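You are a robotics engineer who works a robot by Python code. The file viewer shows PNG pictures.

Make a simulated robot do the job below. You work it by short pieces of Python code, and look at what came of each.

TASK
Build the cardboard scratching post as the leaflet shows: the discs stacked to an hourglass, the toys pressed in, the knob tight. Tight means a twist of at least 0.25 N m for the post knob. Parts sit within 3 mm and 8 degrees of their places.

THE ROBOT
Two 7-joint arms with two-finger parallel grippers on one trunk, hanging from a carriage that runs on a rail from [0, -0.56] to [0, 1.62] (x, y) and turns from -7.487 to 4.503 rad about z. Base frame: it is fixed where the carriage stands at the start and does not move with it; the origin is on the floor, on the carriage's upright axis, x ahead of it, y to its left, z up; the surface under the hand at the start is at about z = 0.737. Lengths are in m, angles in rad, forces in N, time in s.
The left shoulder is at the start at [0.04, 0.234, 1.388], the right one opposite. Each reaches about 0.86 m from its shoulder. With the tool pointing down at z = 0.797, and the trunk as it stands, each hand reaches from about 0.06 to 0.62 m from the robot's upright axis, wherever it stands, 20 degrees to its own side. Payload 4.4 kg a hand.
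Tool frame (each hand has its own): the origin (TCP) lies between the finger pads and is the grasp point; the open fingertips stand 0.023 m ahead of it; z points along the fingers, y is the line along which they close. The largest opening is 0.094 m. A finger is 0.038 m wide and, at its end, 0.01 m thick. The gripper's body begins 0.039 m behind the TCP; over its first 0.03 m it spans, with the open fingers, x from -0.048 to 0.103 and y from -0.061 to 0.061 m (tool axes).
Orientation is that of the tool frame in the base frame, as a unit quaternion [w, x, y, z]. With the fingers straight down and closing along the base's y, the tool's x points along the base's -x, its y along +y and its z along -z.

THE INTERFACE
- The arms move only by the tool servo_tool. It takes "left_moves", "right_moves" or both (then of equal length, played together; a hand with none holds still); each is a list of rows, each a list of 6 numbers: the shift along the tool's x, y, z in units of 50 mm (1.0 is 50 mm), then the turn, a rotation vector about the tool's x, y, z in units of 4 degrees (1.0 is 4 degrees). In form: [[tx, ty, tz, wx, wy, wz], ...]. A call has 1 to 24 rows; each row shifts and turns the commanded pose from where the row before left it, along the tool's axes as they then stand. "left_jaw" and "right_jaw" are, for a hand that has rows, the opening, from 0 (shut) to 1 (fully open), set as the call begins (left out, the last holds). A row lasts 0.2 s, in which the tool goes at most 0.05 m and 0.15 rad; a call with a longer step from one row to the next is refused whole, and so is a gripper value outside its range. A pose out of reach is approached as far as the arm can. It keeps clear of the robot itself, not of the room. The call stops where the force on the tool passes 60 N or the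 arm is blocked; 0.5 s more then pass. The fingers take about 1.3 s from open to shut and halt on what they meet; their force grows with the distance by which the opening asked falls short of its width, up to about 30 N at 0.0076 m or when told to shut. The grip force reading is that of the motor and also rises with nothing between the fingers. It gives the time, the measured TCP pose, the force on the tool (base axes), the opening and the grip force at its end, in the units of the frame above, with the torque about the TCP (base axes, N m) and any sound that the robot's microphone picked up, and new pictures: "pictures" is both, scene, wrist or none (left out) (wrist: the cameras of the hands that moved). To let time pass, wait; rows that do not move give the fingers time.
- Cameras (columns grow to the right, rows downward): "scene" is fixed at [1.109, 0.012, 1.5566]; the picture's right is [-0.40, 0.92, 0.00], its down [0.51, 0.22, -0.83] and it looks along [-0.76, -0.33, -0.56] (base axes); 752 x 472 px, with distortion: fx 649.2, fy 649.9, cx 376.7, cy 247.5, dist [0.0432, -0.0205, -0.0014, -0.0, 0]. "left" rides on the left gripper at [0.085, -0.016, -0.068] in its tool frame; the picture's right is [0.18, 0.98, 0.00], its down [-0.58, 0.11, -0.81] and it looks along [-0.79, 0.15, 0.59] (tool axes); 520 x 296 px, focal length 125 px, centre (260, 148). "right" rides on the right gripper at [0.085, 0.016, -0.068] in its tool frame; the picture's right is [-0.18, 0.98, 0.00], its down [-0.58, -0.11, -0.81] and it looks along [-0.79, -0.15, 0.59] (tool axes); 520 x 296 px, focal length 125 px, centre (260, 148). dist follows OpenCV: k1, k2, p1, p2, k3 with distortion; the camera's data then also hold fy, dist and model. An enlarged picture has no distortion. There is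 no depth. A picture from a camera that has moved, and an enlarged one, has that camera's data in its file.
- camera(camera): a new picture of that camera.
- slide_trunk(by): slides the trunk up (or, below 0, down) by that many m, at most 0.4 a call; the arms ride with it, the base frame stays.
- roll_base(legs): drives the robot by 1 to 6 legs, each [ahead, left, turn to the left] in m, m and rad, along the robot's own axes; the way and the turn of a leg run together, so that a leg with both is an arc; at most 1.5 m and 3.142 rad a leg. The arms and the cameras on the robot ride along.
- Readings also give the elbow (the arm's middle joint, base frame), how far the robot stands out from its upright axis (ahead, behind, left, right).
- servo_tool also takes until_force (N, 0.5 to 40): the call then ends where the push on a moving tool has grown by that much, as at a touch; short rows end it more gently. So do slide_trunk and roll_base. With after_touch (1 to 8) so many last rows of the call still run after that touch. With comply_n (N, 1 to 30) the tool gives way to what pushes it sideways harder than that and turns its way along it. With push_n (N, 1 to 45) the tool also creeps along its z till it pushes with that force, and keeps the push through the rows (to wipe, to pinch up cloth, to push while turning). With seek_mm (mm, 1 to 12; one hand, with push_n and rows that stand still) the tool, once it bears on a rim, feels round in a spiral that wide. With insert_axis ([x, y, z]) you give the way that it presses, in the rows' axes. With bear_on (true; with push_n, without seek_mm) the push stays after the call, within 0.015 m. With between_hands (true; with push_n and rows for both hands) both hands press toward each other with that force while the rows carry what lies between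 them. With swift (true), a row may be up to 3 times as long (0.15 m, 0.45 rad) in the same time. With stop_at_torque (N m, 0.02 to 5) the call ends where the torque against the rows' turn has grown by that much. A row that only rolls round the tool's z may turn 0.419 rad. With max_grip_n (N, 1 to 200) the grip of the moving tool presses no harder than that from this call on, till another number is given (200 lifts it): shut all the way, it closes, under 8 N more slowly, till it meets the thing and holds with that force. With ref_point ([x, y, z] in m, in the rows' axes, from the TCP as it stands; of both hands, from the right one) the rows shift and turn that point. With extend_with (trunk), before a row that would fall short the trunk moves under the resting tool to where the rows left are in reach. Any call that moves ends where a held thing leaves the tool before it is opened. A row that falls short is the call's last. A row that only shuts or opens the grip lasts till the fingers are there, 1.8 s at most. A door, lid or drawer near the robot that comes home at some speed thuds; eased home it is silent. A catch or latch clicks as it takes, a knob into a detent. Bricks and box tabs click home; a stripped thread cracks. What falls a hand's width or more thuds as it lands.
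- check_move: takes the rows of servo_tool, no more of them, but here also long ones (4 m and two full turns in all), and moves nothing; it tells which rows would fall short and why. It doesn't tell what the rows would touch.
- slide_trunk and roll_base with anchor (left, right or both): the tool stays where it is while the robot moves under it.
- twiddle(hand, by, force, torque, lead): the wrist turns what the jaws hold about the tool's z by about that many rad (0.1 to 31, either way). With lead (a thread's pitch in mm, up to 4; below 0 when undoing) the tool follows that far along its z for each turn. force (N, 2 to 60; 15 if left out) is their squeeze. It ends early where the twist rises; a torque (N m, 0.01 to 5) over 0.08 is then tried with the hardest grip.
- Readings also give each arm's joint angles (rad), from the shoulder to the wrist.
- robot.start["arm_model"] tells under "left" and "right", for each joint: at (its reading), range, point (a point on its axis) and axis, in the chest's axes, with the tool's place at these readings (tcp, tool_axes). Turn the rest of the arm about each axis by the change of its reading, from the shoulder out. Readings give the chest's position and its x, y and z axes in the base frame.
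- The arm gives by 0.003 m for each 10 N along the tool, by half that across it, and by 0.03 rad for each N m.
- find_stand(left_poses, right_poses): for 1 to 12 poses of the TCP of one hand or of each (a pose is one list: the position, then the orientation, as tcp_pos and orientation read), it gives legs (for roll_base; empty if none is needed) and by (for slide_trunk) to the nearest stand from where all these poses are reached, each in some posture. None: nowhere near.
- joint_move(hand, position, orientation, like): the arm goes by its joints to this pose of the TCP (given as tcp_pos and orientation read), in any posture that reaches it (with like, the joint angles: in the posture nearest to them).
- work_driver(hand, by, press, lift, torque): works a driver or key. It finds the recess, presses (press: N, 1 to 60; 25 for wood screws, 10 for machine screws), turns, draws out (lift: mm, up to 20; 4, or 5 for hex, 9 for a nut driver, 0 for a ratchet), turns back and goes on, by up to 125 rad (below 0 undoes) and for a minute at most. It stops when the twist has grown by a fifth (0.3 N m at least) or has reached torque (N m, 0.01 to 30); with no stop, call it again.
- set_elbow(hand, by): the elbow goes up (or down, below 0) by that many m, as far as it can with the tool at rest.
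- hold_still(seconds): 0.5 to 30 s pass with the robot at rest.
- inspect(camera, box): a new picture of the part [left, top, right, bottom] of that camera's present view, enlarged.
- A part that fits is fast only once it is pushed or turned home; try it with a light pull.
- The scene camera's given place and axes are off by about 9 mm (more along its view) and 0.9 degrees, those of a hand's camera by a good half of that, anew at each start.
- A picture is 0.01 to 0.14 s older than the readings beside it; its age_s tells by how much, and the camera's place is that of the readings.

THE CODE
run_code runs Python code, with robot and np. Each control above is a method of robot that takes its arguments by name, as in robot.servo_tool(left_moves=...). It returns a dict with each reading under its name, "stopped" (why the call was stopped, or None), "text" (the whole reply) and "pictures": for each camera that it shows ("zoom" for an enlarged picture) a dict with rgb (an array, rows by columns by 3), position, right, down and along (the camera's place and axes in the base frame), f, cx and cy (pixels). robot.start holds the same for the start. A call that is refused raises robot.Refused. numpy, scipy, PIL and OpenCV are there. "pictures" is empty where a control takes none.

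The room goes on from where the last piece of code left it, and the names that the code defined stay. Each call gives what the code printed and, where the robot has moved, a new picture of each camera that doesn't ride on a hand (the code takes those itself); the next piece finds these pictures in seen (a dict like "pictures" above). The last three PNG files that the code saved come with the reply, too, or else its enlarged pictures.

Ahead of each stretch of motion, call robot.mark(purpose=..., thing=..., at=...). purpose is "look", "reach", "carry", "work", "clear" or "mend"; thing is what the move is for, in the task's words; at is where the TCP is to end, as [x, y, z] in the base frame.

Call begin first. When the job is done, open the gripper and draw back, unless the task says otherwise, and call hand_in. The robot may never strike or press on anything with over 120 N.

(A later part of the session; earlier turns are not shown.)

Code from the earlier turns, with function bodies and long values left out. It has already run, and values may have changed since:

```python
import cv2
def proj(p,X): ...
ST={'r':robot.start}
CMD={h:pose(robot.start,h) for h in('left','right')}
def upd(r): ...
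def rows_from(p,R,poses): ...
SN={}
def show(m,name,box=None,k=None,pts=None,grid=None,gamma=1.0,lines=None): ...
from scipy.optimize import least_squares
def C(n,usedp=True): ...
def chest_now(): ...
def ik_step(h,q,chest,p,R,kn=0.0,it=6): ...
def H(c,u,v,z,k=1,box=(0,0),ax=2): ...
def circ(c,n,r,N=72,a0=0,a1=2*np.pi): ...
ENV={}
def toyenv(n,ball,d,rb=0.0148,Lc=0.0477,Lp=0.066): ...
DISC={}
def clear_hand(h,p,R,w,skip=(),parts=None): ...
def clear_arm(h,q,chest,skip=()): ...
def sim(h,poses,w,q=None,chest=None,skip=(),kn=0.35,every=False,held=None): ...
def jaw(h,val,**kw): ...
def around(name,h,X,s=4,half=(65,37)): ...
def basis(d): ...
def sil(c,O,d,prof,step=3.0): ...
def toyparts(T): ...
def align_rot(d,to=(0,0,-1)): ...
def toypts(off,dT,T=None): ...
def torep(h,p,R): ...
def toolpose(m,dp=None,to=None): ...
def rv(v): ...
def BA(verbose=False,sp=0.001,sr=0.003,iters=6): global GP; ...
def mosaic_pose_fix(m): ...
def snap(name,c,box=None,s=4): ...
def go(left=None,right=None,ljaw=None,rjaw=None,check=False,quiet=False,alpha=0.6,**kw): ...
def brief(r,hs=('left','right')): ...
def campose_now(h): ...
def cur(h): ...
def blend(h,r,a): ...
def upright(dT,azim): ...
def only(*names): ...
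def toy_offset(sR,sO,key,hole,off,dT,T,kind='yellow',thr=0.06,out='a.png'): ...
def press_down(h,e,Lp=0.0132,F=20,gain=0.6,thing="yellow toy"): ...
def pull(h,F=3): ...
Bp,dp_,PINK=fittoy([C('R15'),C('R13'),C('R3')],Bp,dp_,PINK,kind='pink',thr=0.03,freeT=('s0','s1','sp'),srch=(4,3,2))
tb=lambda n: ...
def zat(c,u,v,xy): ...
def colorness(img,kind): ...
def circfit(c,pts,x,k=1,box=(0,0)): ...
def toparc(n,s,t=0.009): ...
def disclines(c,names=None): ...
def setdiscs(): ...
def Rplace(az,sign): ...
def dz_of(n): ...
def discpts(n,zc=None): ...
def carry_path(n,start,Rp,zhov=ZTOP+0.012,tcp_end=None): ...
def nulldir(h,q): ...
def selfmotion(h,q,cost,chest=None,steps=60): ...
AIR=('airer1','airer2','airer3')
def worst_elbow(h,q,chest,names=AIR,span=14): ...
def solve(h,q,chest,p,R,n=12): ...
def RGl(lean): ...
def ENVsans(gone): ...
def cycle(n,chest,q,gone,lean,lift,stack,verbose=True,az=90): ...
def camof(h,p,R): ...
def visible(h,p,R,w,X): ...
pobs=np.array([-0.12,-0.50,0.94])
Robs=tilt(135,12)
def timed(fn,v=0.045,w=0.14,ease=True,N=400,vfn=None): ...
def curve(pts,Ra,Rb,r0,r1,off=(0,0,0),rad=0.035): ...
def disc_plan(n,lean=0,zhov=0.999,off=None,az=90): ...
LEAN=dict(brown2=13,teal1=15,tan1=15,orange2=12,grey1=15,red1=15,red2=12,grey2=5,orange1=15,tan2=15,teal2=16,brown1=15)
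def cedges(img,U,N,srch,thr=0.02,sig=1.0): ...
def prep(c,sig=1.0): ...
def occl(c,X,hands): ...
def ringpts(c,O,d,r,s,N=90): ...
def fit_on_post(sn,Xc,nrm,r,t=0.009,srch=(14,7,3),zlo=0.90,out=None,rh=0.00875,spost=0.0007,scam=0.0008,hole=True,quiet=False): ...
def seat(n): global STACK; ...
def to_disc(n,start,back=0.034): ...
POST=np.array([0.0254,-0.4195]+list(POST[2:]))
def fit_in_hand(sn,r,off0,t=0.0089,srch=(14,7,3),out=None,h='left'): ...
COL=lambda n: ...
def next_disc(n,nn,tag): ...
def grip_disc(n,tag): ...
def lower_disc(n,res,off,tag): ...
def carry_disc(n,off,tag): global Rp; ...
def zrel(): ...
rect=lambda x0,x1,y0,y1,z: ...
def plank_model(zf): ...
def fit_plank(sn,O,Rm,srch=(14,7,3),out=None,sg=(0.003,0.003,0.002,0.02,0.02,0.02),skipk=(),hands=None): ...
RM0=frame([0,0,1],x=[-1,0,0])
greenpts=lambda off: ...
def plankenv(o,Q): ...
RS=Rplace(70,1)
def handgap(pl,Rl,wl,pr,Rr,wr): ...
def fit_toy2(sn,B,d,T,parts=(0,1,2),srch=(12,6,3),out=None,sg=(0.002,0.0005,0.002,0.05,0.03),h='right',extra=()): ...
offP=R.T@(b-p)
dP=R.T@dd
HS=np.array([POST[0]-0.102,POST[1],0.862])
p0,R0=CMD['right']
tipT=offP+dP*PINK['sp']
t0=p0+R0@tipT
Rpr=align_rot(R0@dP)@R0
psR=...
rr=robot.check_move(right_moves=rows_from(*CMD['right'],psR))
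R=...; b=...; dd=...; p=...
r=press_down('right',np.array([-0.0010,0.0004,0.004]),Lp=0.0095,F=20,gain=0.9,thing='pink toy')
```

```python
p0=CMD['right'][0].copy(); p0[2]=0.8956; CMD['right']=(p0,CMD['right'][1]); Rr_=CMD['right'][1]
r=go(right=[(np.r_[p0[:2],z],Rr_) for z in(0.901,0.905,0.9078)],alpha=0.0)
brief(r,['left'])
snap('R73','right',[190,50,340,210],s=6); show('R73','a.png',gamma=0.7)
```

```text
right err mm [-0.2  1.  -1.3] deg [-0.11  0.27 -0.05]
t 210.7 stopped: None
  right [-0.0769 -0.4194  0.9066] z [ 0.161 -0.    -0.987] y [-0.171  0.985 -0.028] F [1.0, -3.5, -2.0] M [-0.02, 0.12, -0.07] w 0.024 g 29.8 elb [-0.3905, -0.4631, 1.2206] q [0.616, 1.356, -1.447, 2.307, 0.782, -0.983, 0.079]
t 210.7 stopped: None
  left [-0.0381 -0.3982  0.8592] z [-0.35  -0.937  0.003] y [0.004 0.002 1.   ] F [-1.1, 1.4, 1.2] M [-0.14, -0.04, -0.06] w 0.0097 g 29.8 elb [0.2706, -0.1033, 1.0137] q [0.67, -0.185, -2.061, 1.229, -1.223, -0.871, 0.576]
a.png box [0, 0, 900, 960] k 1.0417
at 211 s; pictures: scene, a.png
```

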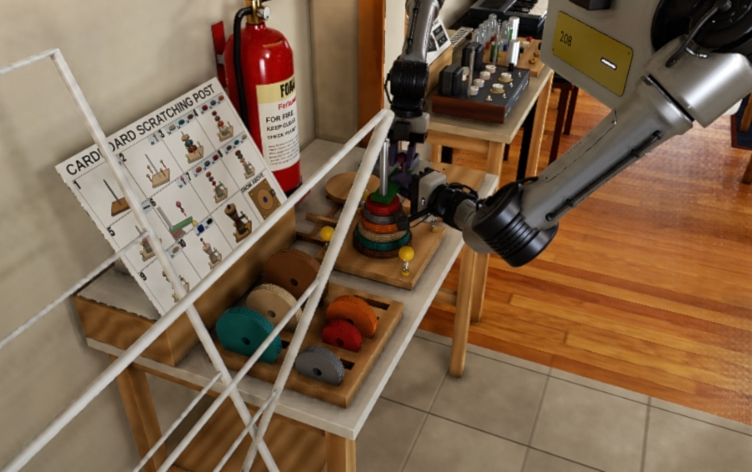

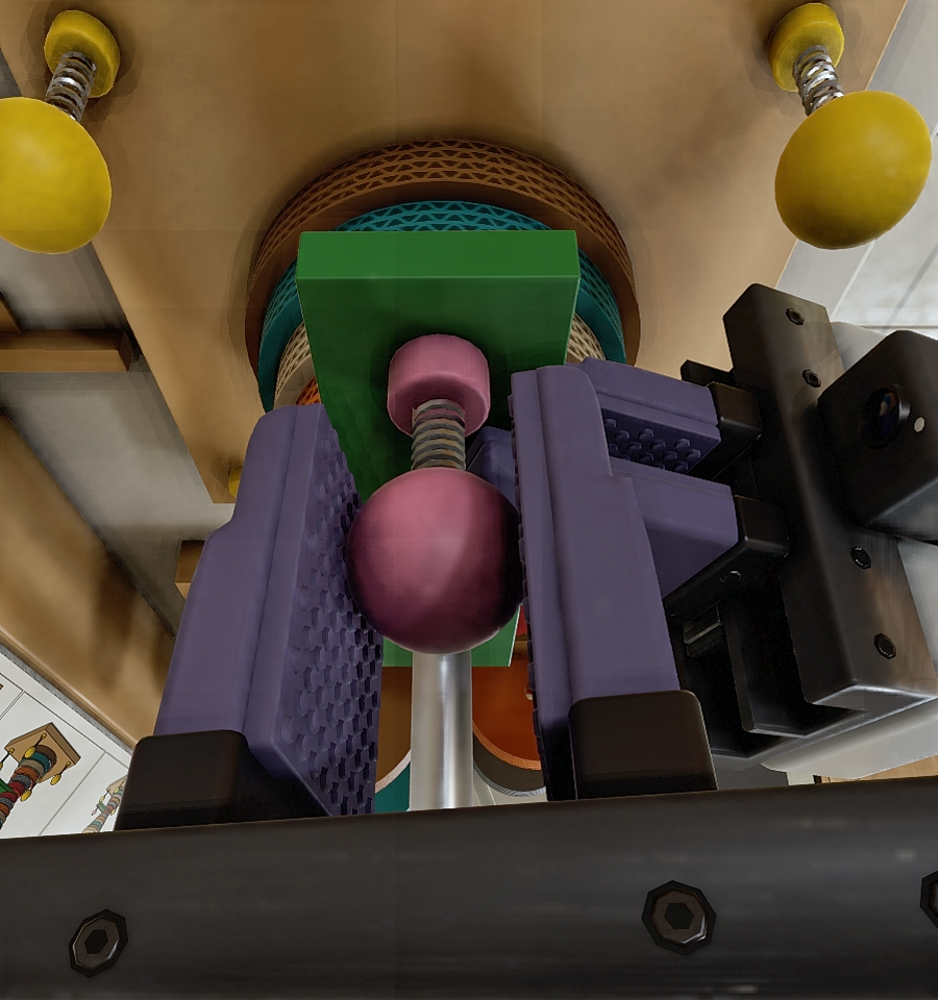

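```python
c=C('R73'); k=1.0417
a=H(c,300,232,0.8535,k); b=H(c,576,231,0.8535,k); print('arm end',(0.5*(a+b)).round(4),(b-a).round(4))
t1=H(c,82,45,0.7475,k); t2=H(c,806,38,0.7475,k); print('toy feet',t1.round(4),t2.round(4),(0.5*(t1+t2)).round(4))
print('post',zat(c,442,740,POST[:2]).round(4),H(c,442,740,0.0254,k,ax=0).round(4), 'pink ball',cur('right')[0]+cur('right')[1]@offP)
toyenv('pinkon',[-0.0766,-0.4196,0.899],[0,0,-1],rb=0.0129,Lc=0.032,Lp=0.04)
ENV['garm']=plankenv(np.r_[POST[:2],0.8585],RM0)
n='red2'; pg,Rg,_,_,off=disc_plan(n,LEAN[n]); ph=pg-Rg[:,2]*0.033
blend('left',ST['r'],0.6); pl0,Rl0=CMD['left']
a=pl0-RS[:,2]*0.05+[0,0,0.003]
psL=timed(curve([pl0,a,a+[0.05,0.02,0.025],[0.22,-0.325,0.90],ph-Rg[:,2]*0.035,ph],Rl0,Rg,0.06,0.02,rad=0.02))
sim('left',psL,0.029)
pr0,Rr0=CMD['right']
psR=timed(curve([pr0,pr0+[-0.006,0,0.03],[-0.11,-0.46,0.95],pobs],Rr0,Robs,0.03,0.0,rad=0.015))
sim('right',psR,0.05); print(len(psL),len(psR))
```

```text
arm end [-0.0939 -0.4182  0.8535] [0.0001 0.0403 0.    ]
toy feet [-0.0649 -0.5053  0.7475] [-0.0651 -0.3312  0.7475] [-0.065  -0.4183  0.7475]
post [ 0.0253 -0.4134  0.901 ] [ 0.0254 -0.4181  0.8929] pink ball [-0.0766 -0.4189  0.8993]
left 19 rows; ikerr 0.0000 maxdq 0.16 lim 0.30 q [ 0.53  0.28 -0.95  1.5   0.55 -1.4   0.18] elb [0.395 0.014 1.001] [(7.3, 'f-', 'orange1', 18), (8.2, 'f-', 's_grey1', 0), (8.4, 'f-', 'garm', 0), (9.6, 'cam', 'TFL', 0), (10.6, 'f+', 'garm', 0), (12.2, 'body', 'TFR', 0), (14.1, 'f-', 'red2', 18)]
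right 9 rows; ikerr 0.0000 maxdq 0.12 lim 0.14 q [ 0.47  1.52 -1.19  2.25  0.85 -0.92  0.87] elb [-0.419 -0.444  1.271] [(11.3, 'f+', 'pinkon', 2), (15.8, 'f-', 'pinkon', 0), (42.7, 'f+', 'garm', 0), (44.6, 'f-', 'garm', 0), (58.5, 'box', 'post', 0), (59.7, 'body', 'pinkon', 0), (60.2, 'f-', 's_red1', 0)]
19 9
at 211 s; pictures: none, as the robot has not moved
```

```python
pr0,Rr0=CMD['right']
rr=robot.check_move(left_moves=rows_from(*CMD['left'],psL)); print(rr['text'])
if 'every row is in reach' in rr['text']:
    robot.mark(purpose='clear',thing='green arm',at=[float(a) for a in psL[1][0]])
    r=go(left=[CMD['left']]*4,right=[(pr0+[0,0.0008,-0.0018],Rr0)],ljaw=0.31,alpha=0.3)
    if r['left_gripper_width']<0.025: r=jaw('left',0.31)
    robot.mark(purpose='reach',thing='red disc',at=[float(a) for a in pg])
    r=go(left=psL)
    around('L74','left',DISC[n][:3]+[0,0,DISC[n][3]-0.01],s=4,half=(90,60)); c=C('L74')
    show('L74','a.png',lines=disclines(c,['red2','orange1']),k=1.2)
    snap('R74','right',[190,50,340,210],s=5); show('R74','b.png',gamma=0.7,k=1)
```

```text
every row is in reach
left err mm [-0.2  0.5 -0.6] deg [-0.02  0.12  0.39]
right err mm [ 0.6  0.6 -0.8] deg [-0.08 -0.03 -0.04]
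t 211.6 stopped: None
  left [-0.0388 -0.3968  0.8583] z [-0.342 -0.94   0.003] y [0.004 0.002 1.   ] F [0.1, 0.3, -0.4] M [-0.02, -0.03, 0.0] w 0.0295 g 0.2 elb [0.2681, -0.1032, 1.0157] q [0.665, -0.187, -2.059, 1.22, -1.225, -0.876, 0.578]
  right [-0.0764 -0.418   0.9056] z [ 0.169  0.    -0.986] y [-0.171  0.985 -0.029] F [0.1, 0.2, 0.2] M [0.0, -0.01, -0.01] w 0.024 g 30.1 elb [-0.3893, -0.4615, 1.2212] q [0.613, 1.354, -1.447, 2.306, 0.778, -0.977, 0.079]
left err mm [-0.1  0.6  0.9] deg [ 0.15 -0.08  0.18]
t 215.9 stopped: None
  left [ 0.3565 -0.3441  0.8298] z [ 0.002 -0.206 -0.979] y [1.    0.003 0.001] F [0.1, 0.1, -0.2] M [0.01, 0.02, -0.01] w 0.0295 g 0.1 elb [0.4535, -0.0059, 1.0509] q [0.761, 0.377, -1.319, 1.494, 0.754, -1.241, 0.4]
a.png box [0, 0, 720, 480] k 1.2
b.png box [0, 0, 750, 800] k 1
at 216 s; pictures: scene, a.png, b.png
```

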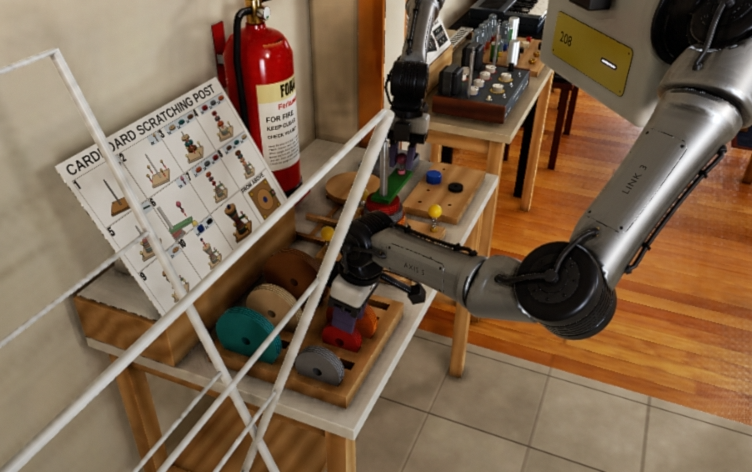

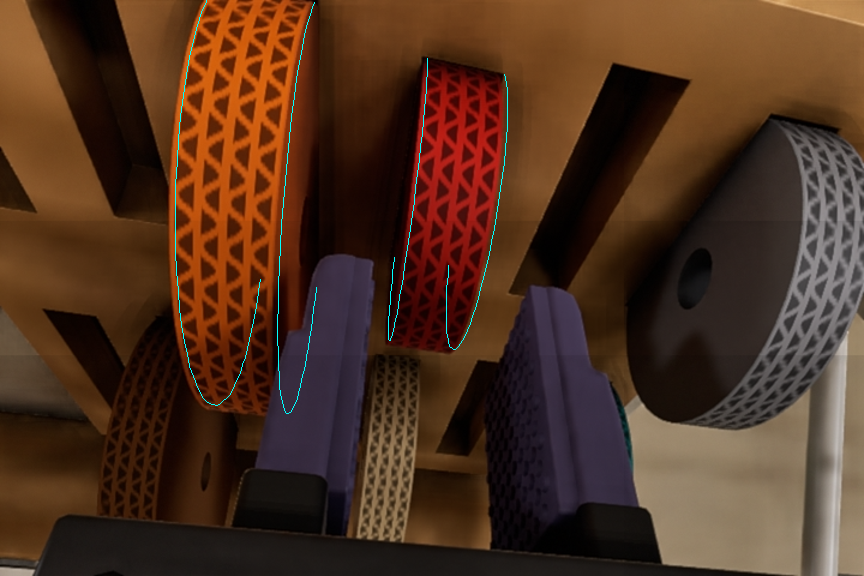

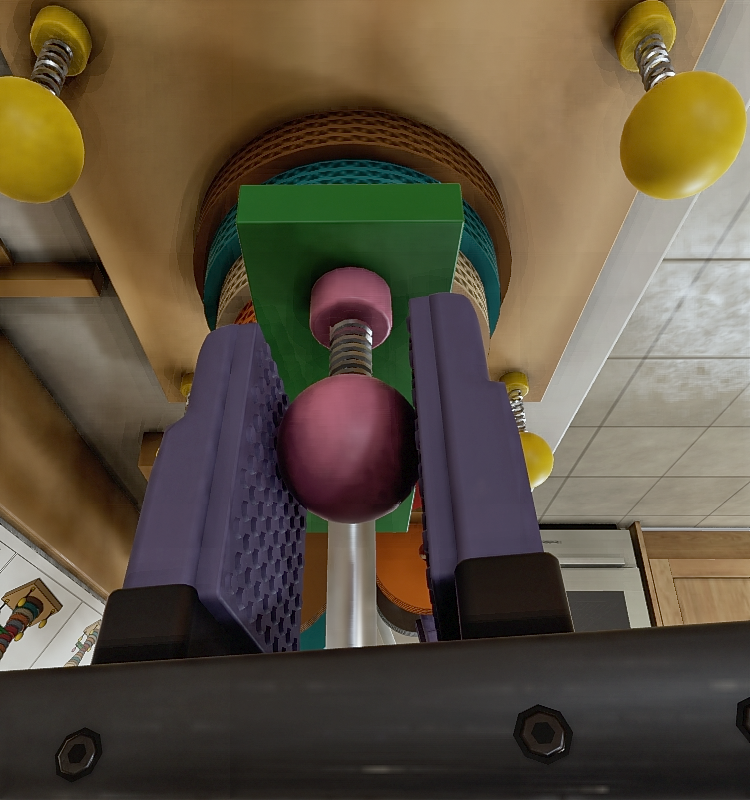

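```python
STACK=0.8613
def zrel(): return STACK+(0.038 if n in('red2','grey2') else 0.035 if n=='orange1' else 0.032)
pg,Rg,_,_,off=disc_plan(n,LEAN[n]); blend('left',ST['r'],0.7)
p=CMD['left'][0]; m=0.65*p+0.35*pg; m[0]=pg[0]
r=go(left=[(m,Rg),(pg,Rg)])
r=upd(robot.servo_tool(left_moves=[[0]*6],right_moves=[[0]*6],left_jaw=0.0,right_jaw=0.56,max_grip_n=12)); brief(r)
snap('L75','left',[190,0,350,200],s=4); off=fit_in_hand('L75',DISC[n][3]+0.0002,off,out='b.png')
snap('R75','right',[190,50,340,210],s=5); show('R75','c.png',gamma=0.7,k=1)
```

```text
left err mm [-1.6  0.4 -0.1] deg [ 0.13 -0.08 -0.37]
t 216.6 stopped: None
  left [ 0.3541 -0.351   0.7976] z [ 0.001 -0.206 -0.979] y [ 1.    -0.005  0.002] F [0.4, -0.6, -0.1] M [-0.02, 0.0, -0.02] w 0.0295 g 0.2 elb [0.4358, -0.0134, 1.0445] q [0.737, 0.33, -1.33, 1.372, 0.74, -1.164, 0.347]
t 218.0 stopped: None
  left [ 0.3545 -0.3507  0.7977] z [ 0.001 -0.206 -0.979] y [ 1.    -0.005  0.002] F [0.6, -0.3, 0.5] M [-0.01, -0.02, 0.0] w 0.018 g 11.8 elb [0.4346, -0.0128, 1.0446] q [0.737, 0.33, -1.33, 1.372, 0.74, -1.164, 0.349]
  right [-0.0762 -0.418   0.9056] z [ 0.167 -0.001 -0.986] y [-0.175  0.984 -0.031] F [0.2, 0.2, -0.2] M [0.03, 0.03, 0.02] w 0.0518 g 0.1 elb [-0.3893, -0.4615, 1.2212] q [0.613, 1.354, -1.447, 2.306, 0.78, -0.977, 0.079]
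in hand [-0.0026  0.0004  0.0381] tilt -0.003 dr -0.12 n 32 53 med 0.26
b.png box [0, 0, 640, 800] k 1
c.png box [0, 0, 750, 800] k 1
at 218 s; pictures: scene, b.png, c.png
```

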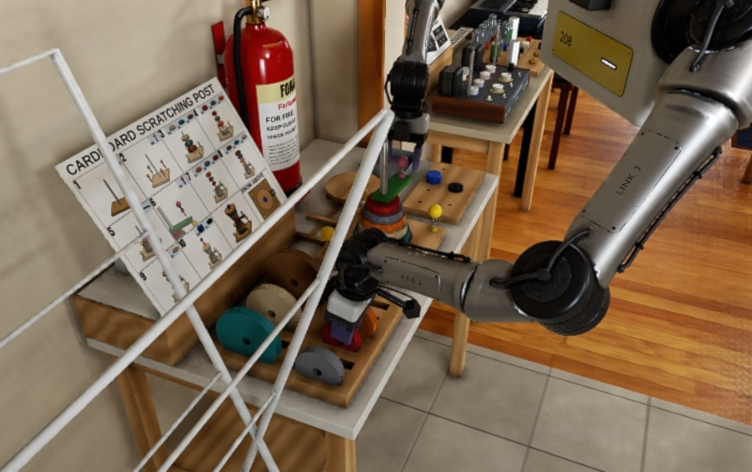

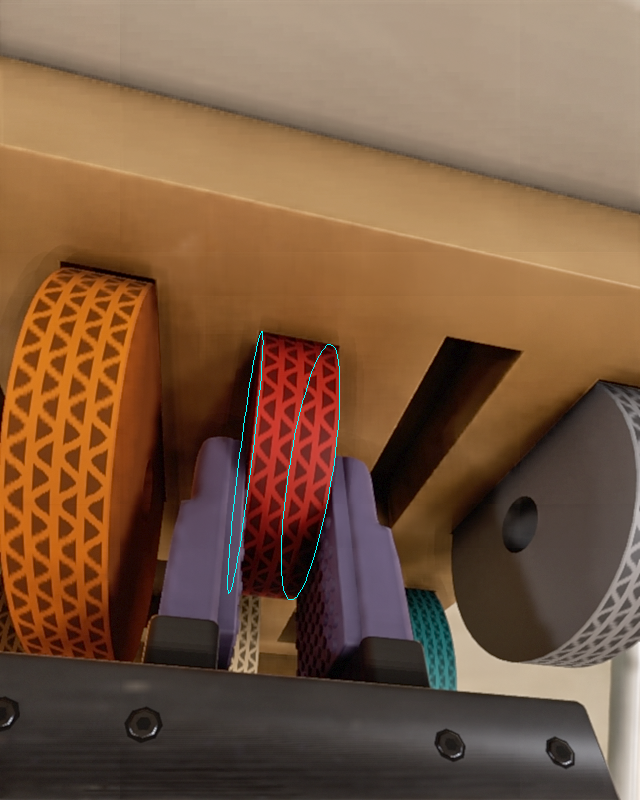

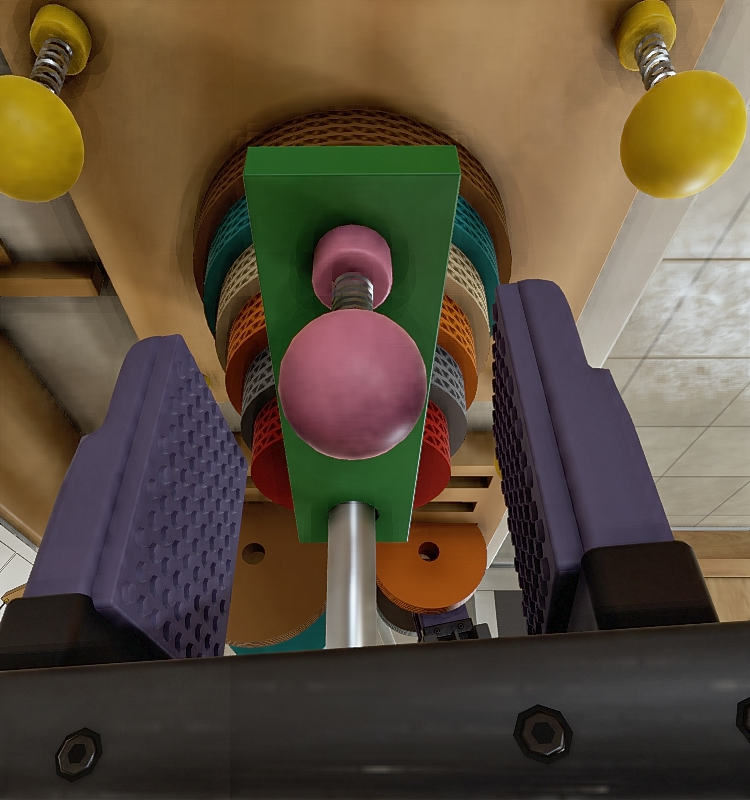

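```python
off=off*[1,0,1]
pg,Rg,Rp,fn,off=disc_plan(n,LEAN[n],zhov=1.0195,off=off); e=CMD['left'][0]-fn(0)[0]
psB=timed(lambda u:(fn(u)[0]+e*max(0,1-u*3),fn(u)[1])); pe=psB[-1][0]
pr0,Rr0=CMD['right']; pobs=np.array([-0.122,-0.498,0.942])
psR=timed(curve([pr0,pr0+[-0.006,0,0.032],[-0.11,-0.46,0.95],pobs],Rr0,Robs,0.03,0.0,rad=0.015))
sim('left',psB,0.018,skip=[n],held=discpts(n,off[2])); sim('right',psR,0.052)
rr=robot.check_move(left_moves=rows_from(*CMD['left'],psB),right_moves=rows_from(*CMD['right'],psR+[psR[-1]]*(len(psB)-len(psR)))); print(rr['text'])
if 'every row is in reach' in rr['text']:
    robot.mark(purpose='carry',thing=COL(n),at=[float(pe[0]),float(pe[1]),float(zrel())])
    r=go(left=psB,right=psR)
    p,R=cur('left'); snap('L76','left',[150,0,370,200],s=4); snap('R76','right',[320,150,520,296],s=4)
    res=fit_on_post(['L76','R76'],p+R@off,R[:,1],DISC[n][3],out='a.png',quiet=True)
```

```text
left 18 rows; ikerr 0.0000 maxdq 0.13 lim 0.38 q [ 0.59 -0.01 -1.68  1.83 -0.9  -1.12 -0.17] elb [ 0.312 -0.06   0.995] [(4.8, 'held', 'rack', 0), (6.9, 'f-', 'post', 17), (10.6, 'f-', 'orange1', 0), (23.0, 'held', 'orange1', 2), (27.5, 'f+', 'post', 17), (27.6, 'held', 'post', 17), (32.5, 'held', 'table', 0)]
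right 9 rows; ikerr 0.0000 maxdq 0.12 lim 0.14 q [ 0.47  1.53 -1.19  2.26  0.85 -0.91  0.87] elb [-0.421 -0.443  1.274] [(11.0, 'f+', 'pinkon', 2), (14.8, 'f-', 'pinkon', 0), (40.9, 'f+', 'garm', 0), (42.8, 'f-', 'garm', 0), (57.4, 'box', 'post', 0), (57.9, 'body', 'pinkon', 0), (58.5, 'f-', 's_red1', 0)]
every row is in reach
left err mm [ 0.7 -2.2  1.5] deg [-0.11  0.11  0.19]
right err mm [-0.8  1.8  1. ] deg [ 0.   -0.06 -0.04]
t 222.1 stopped: None
  left [ 0.0287 -0.3843  1.0208] z [ 0.002 -1.     0.001] y [0.002 0.001 1.   ] F [0.5, -0.1, -0.3] M [-0.01, -0.02, -0.03] w 0.018 g 11.8 elb [0.3377, -0.1695, 1.1061] q [1.026, -0.145, -2.07, 1.822, -0.656, -1.484, 0.209]
  right [-0.123  -0.4967  0.9426] z [ 0.147 -0.146 -0.978] y [0.708 0.707 0.001] F [0.5, -1.4, -0.1] M [0.0, 0.02, 0.0] w 0.0518 g 0.2 elb [-0.424, -0.446, 1.2793] q [0.613, 1.532, -1.34, 2.257, 0.846, -0.911, 0.878]
disc-post mm [ 1.36 -1.3 ] z 1.0212 nrm [0.005 0.005 1.   ] shift [1.1 1.3 0.1] post [0.5 0.4] dr,dt,drh,drp [ 0.16 -0.18  0.11 -0.43] cams [-0.3 -0.4 -0.2 -0.5 -0.2  0.2]
at 222 s; pictures: scene, a.png
```

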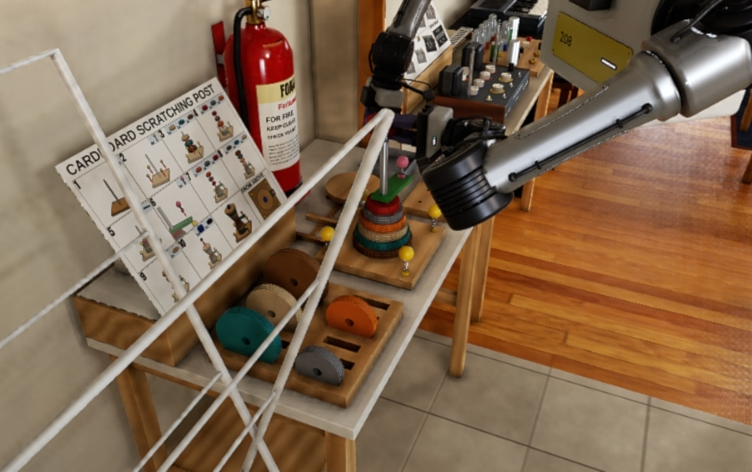

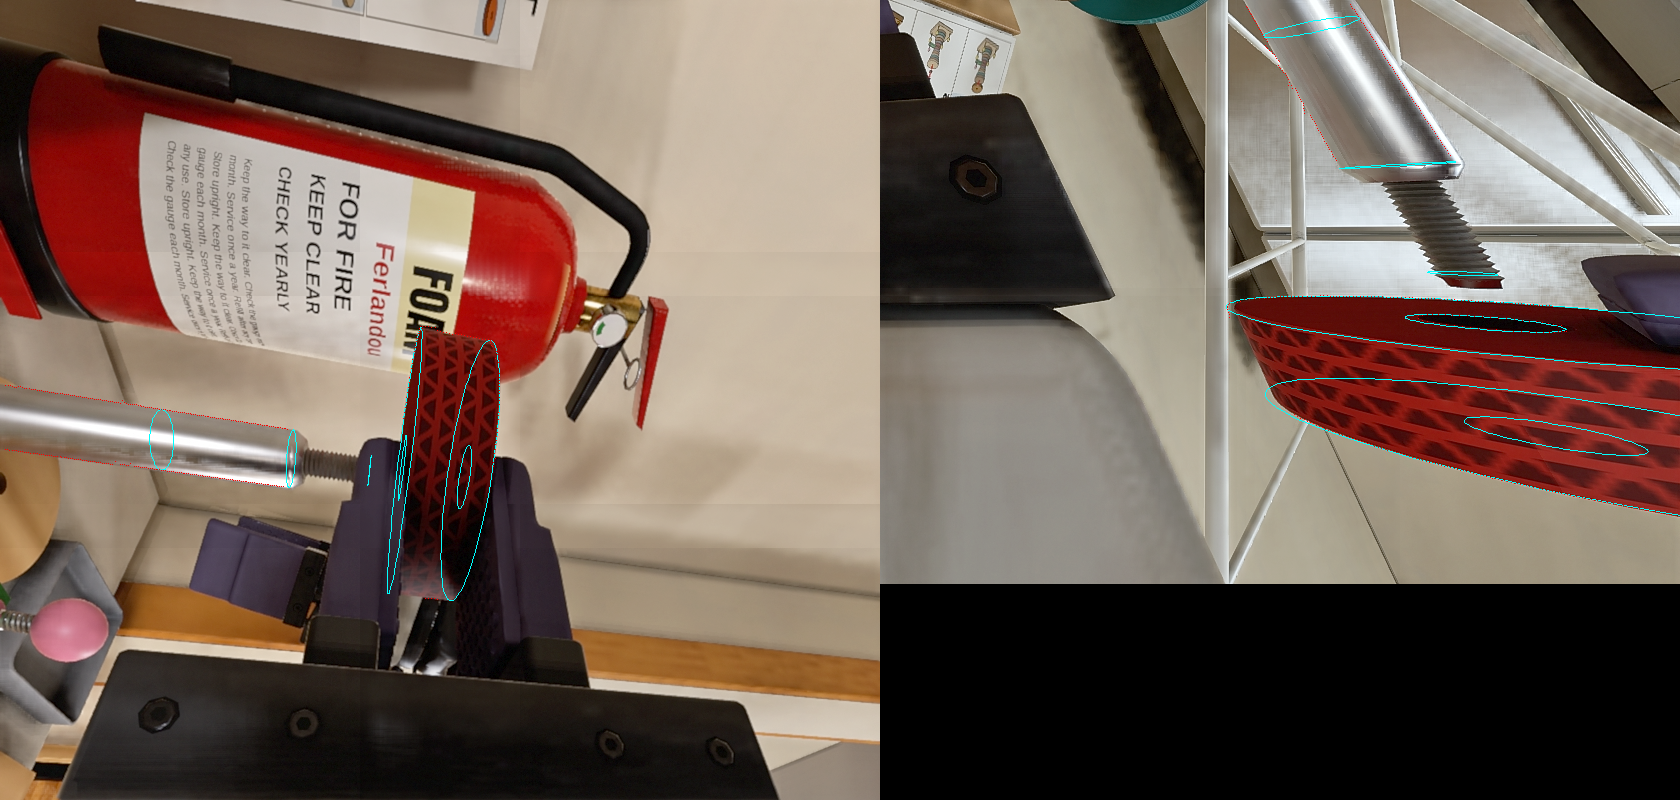

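```python
ok=lower_disc(n,res,off,'76'); print(ok)
qq=np.array([0.761,0.377,-1.319,1.494,0.754,-1.241,0.4])
for lean in(-15,-10,-5,0,5):
    pg,Rg,_,fn,_o=disc_plan('grey2',lean); out=[]
    for dz in(0.06,0.033,0):
        p=pg-Rg[:,2]*dz; q,e,el=solve('left',qq,chest_now(),p,Rg)
        a=sorted(clear_arm('left',q,chest_now(),only(*AIR))+clear_hand('left',p,Rg,0.03,only(*AIR)))[0]; w=worst_elbow('left',q,chest_now())
        out.append((round(a[0]*1000),a[1],a[2],round(w[0]*1000),w[1]))
    print(lean,out,q.round(2),el.round(3))
```

```text
in hand [-0.0018  0.0001  0.0377] tilt -0.005 dr 0.12 n 31 60 med 0.23
left err mm [-0.5  0.4  0.2] deg [-0.16  0.01 -0.17]
t 224.0 stopped: None
  left [ 0.0264 -0.381   0.9843] z [-0.003 -1.     0.001] y [-0.001  0.001  1.   ] F [-1.7, -2.7, 1.1] M [-0.07, 0.02, -0.05] w 0.018 g 11.1 elb [0.3309, -0.1589, 1.0898] q [0.979, -0.15, -2.122, 1.737, -0.71, -1.459, 0.274]
xy [ 0.0275 -0.382 ] [ 0.0276 -0.3817]
left err mm [ 1.2  1.2 -0.2] deg [-0.01  0.01 -0.06]
t 225.2 stopped: None
  left [ 0.0277 -0.3819  0.8997] z [-0.002 -1.     0.001] y [0.    0.001 1.   ] F [-0.2, -2.4, 0.3] M [0.0, 0.01, 0.02] w 0.0177 g 10.7 elb [0.3066, -0.1214, 1.0404] q [0.799, -0.136, -2.143, 1.485, -0.885, -1.335, 0.387]
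True
-15 [(52, 'fore', 'airer1', 26, 'fore0'), (50, 'body', 'airer1', 35, 'fore0'), (46, 'body', 'airer1', 45, 'fore')] [ 0.86  0.07 -1.09  0.75  0.78 -1.56 -0.08] [ 0.391 -0.108  1.072]
-10 [(45, 'fore', 'airer1', 18, 'fore0'), (47, 'body', 'airer1', 27, 'fore'), (41, 'wrist', 'airer1', 36, 'wrist')] [ 0.83  0.15 -1.12  0.89  0.81 -1.51 -0.03] [ 0.409 -0.084  1.065]
-5 [(41, 'fore', 'airer1', 16, 'fore'), (42, 'wrist', 'airer1', 23, 'fore'), (32, 'wrist', 'airer1', 27, 'wrist')] [ 0.81  0.21 -1.14  1.    0.83 -1.44  0.02] [ 0.422 -0.063  1.06 ]
0 [(37, 'wrist', 'airer1', 16, 'fore'), (30, 'wrist', 'airer1', 23, 'fore'), (23, 'wrist', 'airer1', 19, 'wrist')] [ 0.79  0.27 -1.15  1.1   0.83 -1.37  0.05] [ 0.433 -0.044  1.056]
5 [(25, 'wrist', 'airer1', 19, 'wrist'), (21, 'wrist', 'airer1', 16, 'wrist'), (16, 'wrist', 'airer1', 14, 'wrist')] [ 0.76  0.32 -1.15  1.18  0.82 -1.29  0.08] [ 0.441 -0.025  1.052]
at 225 s; pictures: scene
```

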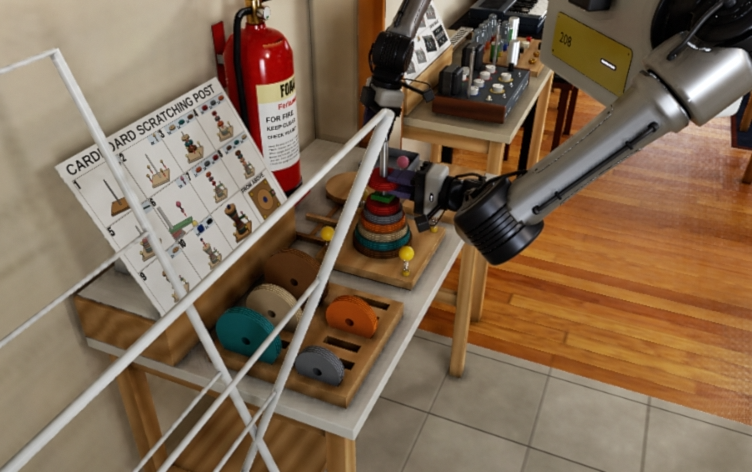

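```python
LEAN['grey2']=-10
psA,pg2,Rg2=to_disc('grey2',CMD['left']); q=sim('left',psA+[(pg2,Rg2)],0.030,skip=[n],kn=0.6)
qq=np.array(ST['r']['left_joint angles']); w=[]
for p,R in psA:
    qq,_,_,pts=ik_step('left',qq,chest_now(),p,R,0.8); w.append((round(clear_arm('left',qq,chest_now(),only(*AIR))[0][0]*1000),round(worst_elbow('left',qq,chest_now())[0]*1000)))
print(w,pts[3].round(3))
pg,Rg,Rp_,fn,_o=disc_plan('grey2',-10,zhov=1.0195); psB=timed(fn); print(len(psA),len(psB))
_=sim('left',psB,0.018,q=q,skip=[n,'grey2'],held=discpts('grey2'))
```

```text
left 20 rows; ikerr 0.0000 maxdq 0.18 lim 0.27 q [ 0.75  0.09 -0.88  0.89  0.59 -1.58 -0.11] elb [ 0.385 -0.082  1.045] [(6.0, 'f+', 'grey2', 19), (6.0, 'f-', 'grey2', 19), (20.7, 'f-', 's_red1', 0), (22.8, 'f-', 'garm', 0), (30.8, 'f+', 'post', 0), (30.8, 'f-', 'post', 0), (32.4, 'box', 'teal2', 19)]
[(229, 198), (259, 177), (294, 159), (322, 157), (340, 161), (349, 164), (342, 165), (318, 163), (293, 158), (268, 152), (243, 144), (216, 136), (189, 122), (161, 103), (132, 84), (105, 66), (79, 43), (58, 30), (52, 33)] [ 0.398 -0.081  1.053]
19 19
left 19 rows; ikerr 0.0000 maxdq 0.22 lim 0.28 q [ 0.54  0.   -1.65  1.84 -0.92 -1.09 -0.21] elb [ 0.304 -0.047  0.984] [(4.5, 'held', 'rack', 0), (10.7, 'f-', 'post', 18), (29.2, 'f+', 'post', 18), (29.5, 'held', 'post', 16), (32.2, 'held', 'table', 0), (34.7, 'held', 'teal2', 0), (44.0, 'held', 'orange1', 4)]
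at 225 s; pictures: none, as the robot has not moved
```

```python
if next_disc(n,'grey2','77'): n='grey2'
```

```text
left 19 rows; ikerr 0.0000 maxdq 0.18 lim 0.27 q [ 0.75  0.1  -0.83  0.98  0.57 -1.68 -0.1 ] elb [ 0.389 -0.081  1.047] [(12.5, 'f-', 'grey2', 18), (12.5, 'f+', 'grey2', 18), (20.7, 'f-', 's_red1', 0), (22.8, 'f-', 'garm', 0), (30.8, 'f+', 'post', 0), (30.8, 'f-', 'post', 0), (36.6, 'f-', 'orange1', 13)]
t 226.1 stopped: None
  left [ 0.028  -0.3794  0.8995] z [ 0.001 -1.    -0.   ] y [ 0. -0.  1.] F [-0.8, 0.0, -0.3] M [0.01, -0.02, 0.03] w 0.0288 g 0.9 elb [0.307, -0.1248, 1.0377] q [0.801, -0.134, -2.143, 1.491, -0.883, -1.337, 0.386]
left err mm [ 0.7 -0.8 -0.5] deg [ 0.23  0.13 -0.19]
t 230.3 stopped: None
  left [ 0.4412 -0.3725  0.8395] z [-0.001  0.177 -0.984] y [ 1.    -0.004 -0.002] F [-0.2, -0.5, -0.1] M [-0.02, -0.05, 0.02] w 0.0286 g 0.0 elb [0.4285, -0.0856, 1.088] q [0.901, 0.182, -1.208, 0.96, 0.92, -1.539, 0.03]
a.png box [0, 0, 720, 480] k 1.2
b.png box [0, 0, 960, 800] k 1
at 230 s; pictures: scene, a.png, b.png
```

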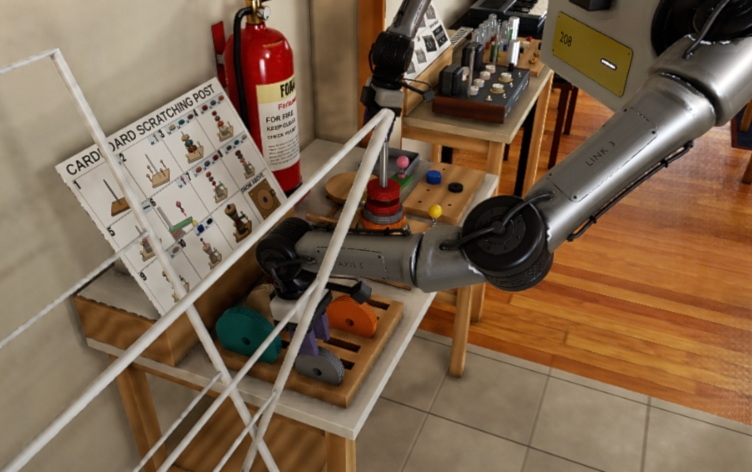

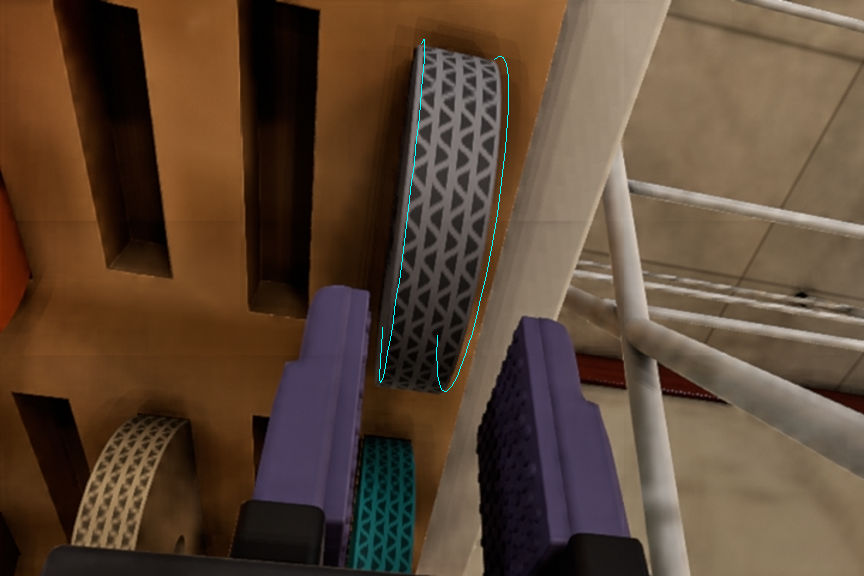

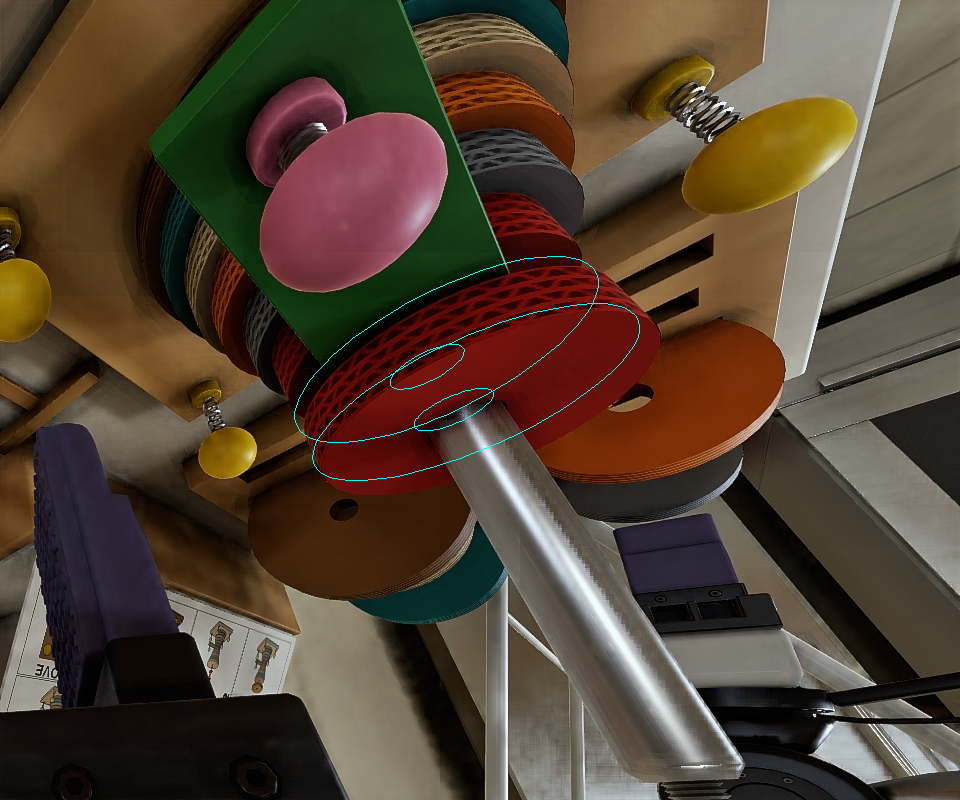

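```python
DISC['grey2'][0]-=0.0005
off=grip_disc(n,'L78')
if off is not None and abs(ST['r']['left_gripper_width']-0.0178)<0.001:
    res=carry_disc(n,off,'79')
```

```text
left err mm [-1.   0.1  0.9] deg [-0.16  0.04 -0.05]
t 231.2 stopped: None
  left [ 0.4386 -0.3665  0.8082] z [-0.     0.17  -0.985] y [ 1.  0. -0.] F [-0.2, -0.5, -0.4] M [-0.01, 0.02, -0.01] w 0.0286 g 0.0 elb [0.4155, -0.0869, 1.0745] q [0.866, 0.161, -1.215, 0.89, 0.895, -1.468, 0.003]
t 232.3 stopped: None
  left [ 0.4395 -0.3665  0.8077] z [ 0.001  0.171 -0.985] y [1.    0.    0.001] F [0.5, -1.0, 0.8] M [-0.01, -0.02, -0.01] w 0.0175 g 11.5 elb [0.4153, -0.0853, 1.0741] q [0.867, 0.162, -1.215, 0.895, 0.895, -1.47, 0.005]
in hand [-0.0013  0.0006  0.0436] tilt -0.014 dr 0.03 n 33 87 med 0.35
b.png box [0, 0, 640, 800] k 1
left 19 rows; ikerr 0.0000 maxdq 0.22 lim 0.35 q [ 0.61 -0.   -1.71  1.84 -0.9  -1.15 -0.16] elb [ 0.316 -0.063  0.998] [(3.4, 'held', 'rack', 0), (12.3, 'f-', 'post', 18), (29.7, 'held', 'post', 16), (30.0, 'f+', 'post', 18), (31.1, 'held', 'table', 0), (35.1, 'held', 'teal2', 0), (43.1, 'held', 'orange1', 4)]
left err mm [-0.5 -0.4 -1. ] deg [ 0.03 -0.02  0.18]
t 236.6 stopped: None
  left [ 0.0265 -0.377   1.0182] z [ 0.004 -1.    -0.002] y [ 0.    -0.002  1.   ] F [0.3, -0.4, -0.3] M [-0.03, -0.01, 0.0] w 0.0175 g 11.3 elb [0.3374, -0.1705, 1.1054] q [1.03, -0.152, -2.091, 1.831, -0.653, -1.508, 0.218]
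disc-post mm [0.96 0.29] z 1.0192 nrm [0.003 0.01  1.   ] shift [1.3 1.3 0.7] post [-0.   0.6] dr,dt,drh,drp [-0.1  -0.08 -0.25 -0.46] cams [ 0.5 -0.9  0.2 -0.5  0.  -0.3]
at 237 s; pictures: scene, b.png, a.png
```

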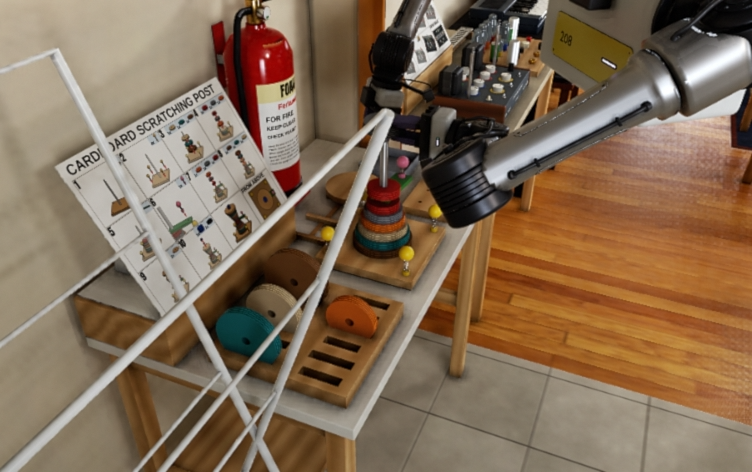

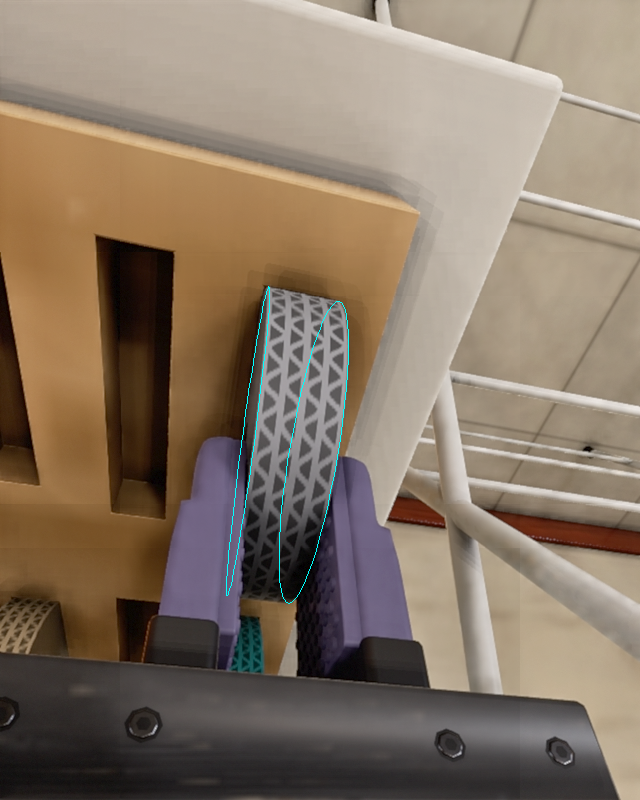

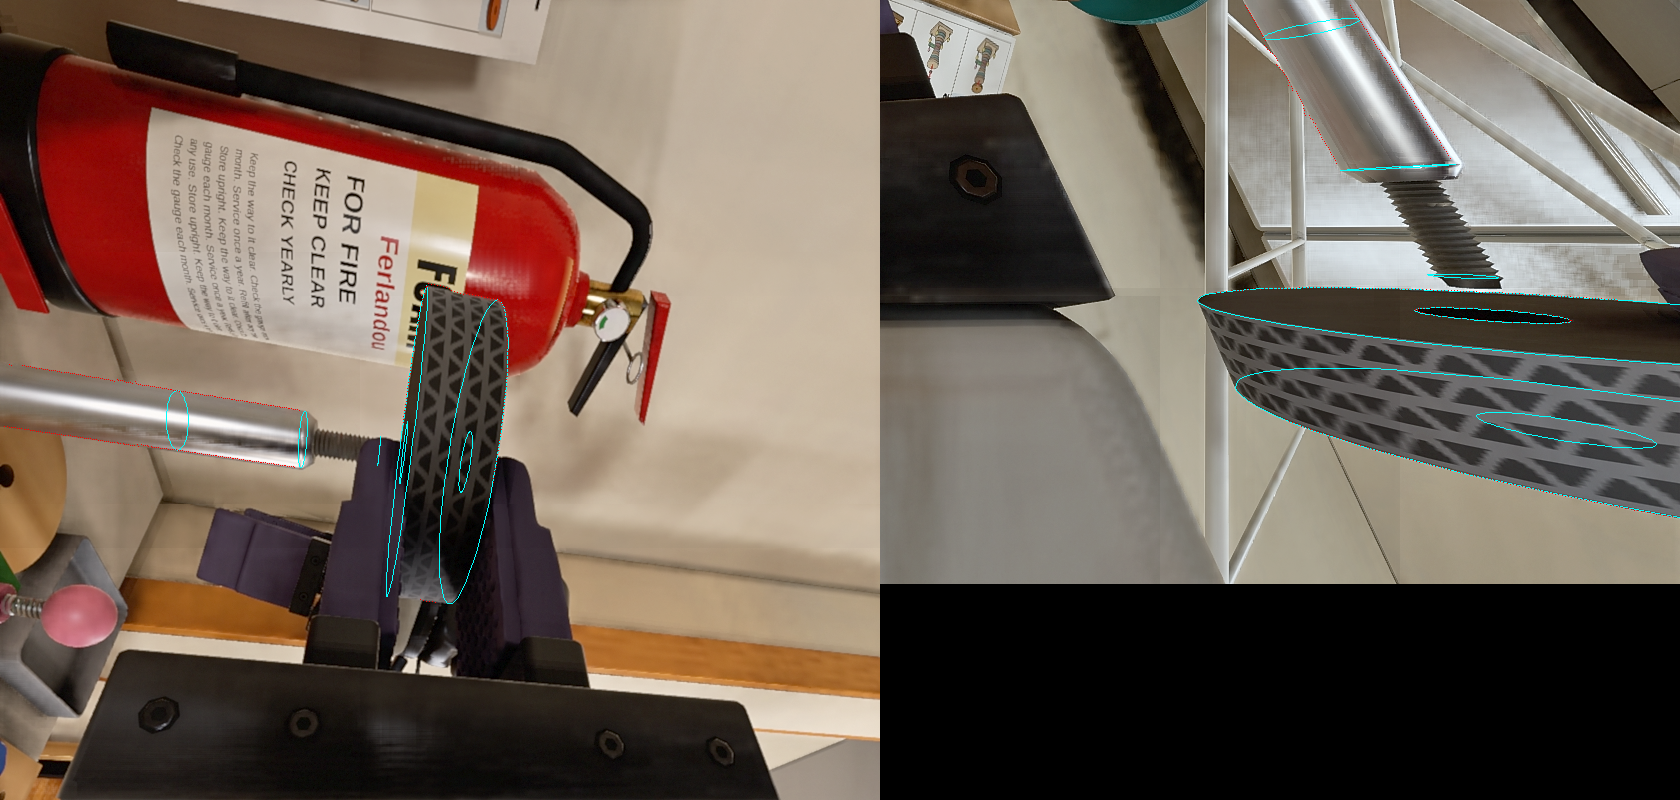

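```python
def zrel(): return STACK+(0.038 if n in('red2','grey2','orange1') else 0.032)
if lower_disc(n,res,off,'79'):
    if next_disc(n,'orange1','80'): n='orange1'
```

```text
in hand [-0.001   0.0003  0.0435] tilt -0.009 dr 0.1 n 31 90 med 0.23
left err mm [ 1.2  0.3 -0.3] deg [0.02 0.08 0.18]
t 238.4 stopped: None
  left [ 0.0268 -0.3763  0.9846] z [ 0.002 -1.    -0.002] y [ 0.002 -0.002  1.   ] F [0.4, -1.3, -0.5] M [0.01, -0.04, 0.03] w 0.0175 g 11.4 elb [0.3299, -0.1628, 1.0959] q [0.988, -0.157, -2.14, 1.749, -0.698, -1.487, 0.279]
xy [ 0.0257 -0.3764] [ 0.0265 -0.3761]
left err mm [-1.8 -1.1  0.4] deg [0.06 0.04 0.27]
t 239.5 stopped: None
  left [ 0.024  -0.3781  0.9173] z [ 0.004 -1.    -0.002] y [ 0.    -0.002  1.   ] F [0.4, 1.1, -0.2] M [0.02, 0.01, 0.0] w 0.0175 g 11.8 elb [0.3147, -0.1232, 1.0428] q [0.817, -0.131, -2.129, 1.548, -0.86, -1.36, 0.34]
left 17 rows; ikerr 0.0000 maxdq 0.12 lim 0.34 q [ 0.44  0.24 -0.91  1.64  0.44 -1.47  0.21] elb [0.369 0.025 0.983] [(12.5, 'f+', 'orange1', 16), (12.5, 'f-', 'orange1', 16), (13.2, 'f-', 's_red2', 0), (36.9, 'f+', 'post', 0), (36.9, 'f-', 'post', 0), (38.7, 'f-', 's_red1', 0), (39.0, 'f-', 'garm', 0)]
t 240.0 stopped: None
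  left [ 0.024  -0.3776  0.917 ] z [ 0.004 -1.    -0.004] y [-0.002 -0.004  1.   ] F [0.2, -0.3, -0.4] M [-0.01, 0.02, 0.03] w 0.0288 g 0.1 elb [0.3147, -0.1232, 1.0428] q [0.817, -0.131, -2.129, 1.548, -0.86, -1.36, 0.34]
left err mm [-0.5 -1.3  0.8] deg [-0.2  -0.02  0.05]
t 243.9 stopped: None
  left [ 0.3145 -0.3398  0.8501] z [ 0.    -0.263 -0.965] y [ 1.     0.002 -0.   ] F [0.3, -0.4, 0.3] M [-0.06, 0.01, -0.02] w 0.0288 g 0.1 elb [0.4444, 0.0039, 1.0427] q [0.716, 0.37, -1.295, 1.639, 0.66, -1.299, 0.496]
a.png box [0, 0, 720, 480] k 1.2
b.png box [0, 0, 960, 800] k 1
at 244 s; pictures: scene, a.png, b.png
```

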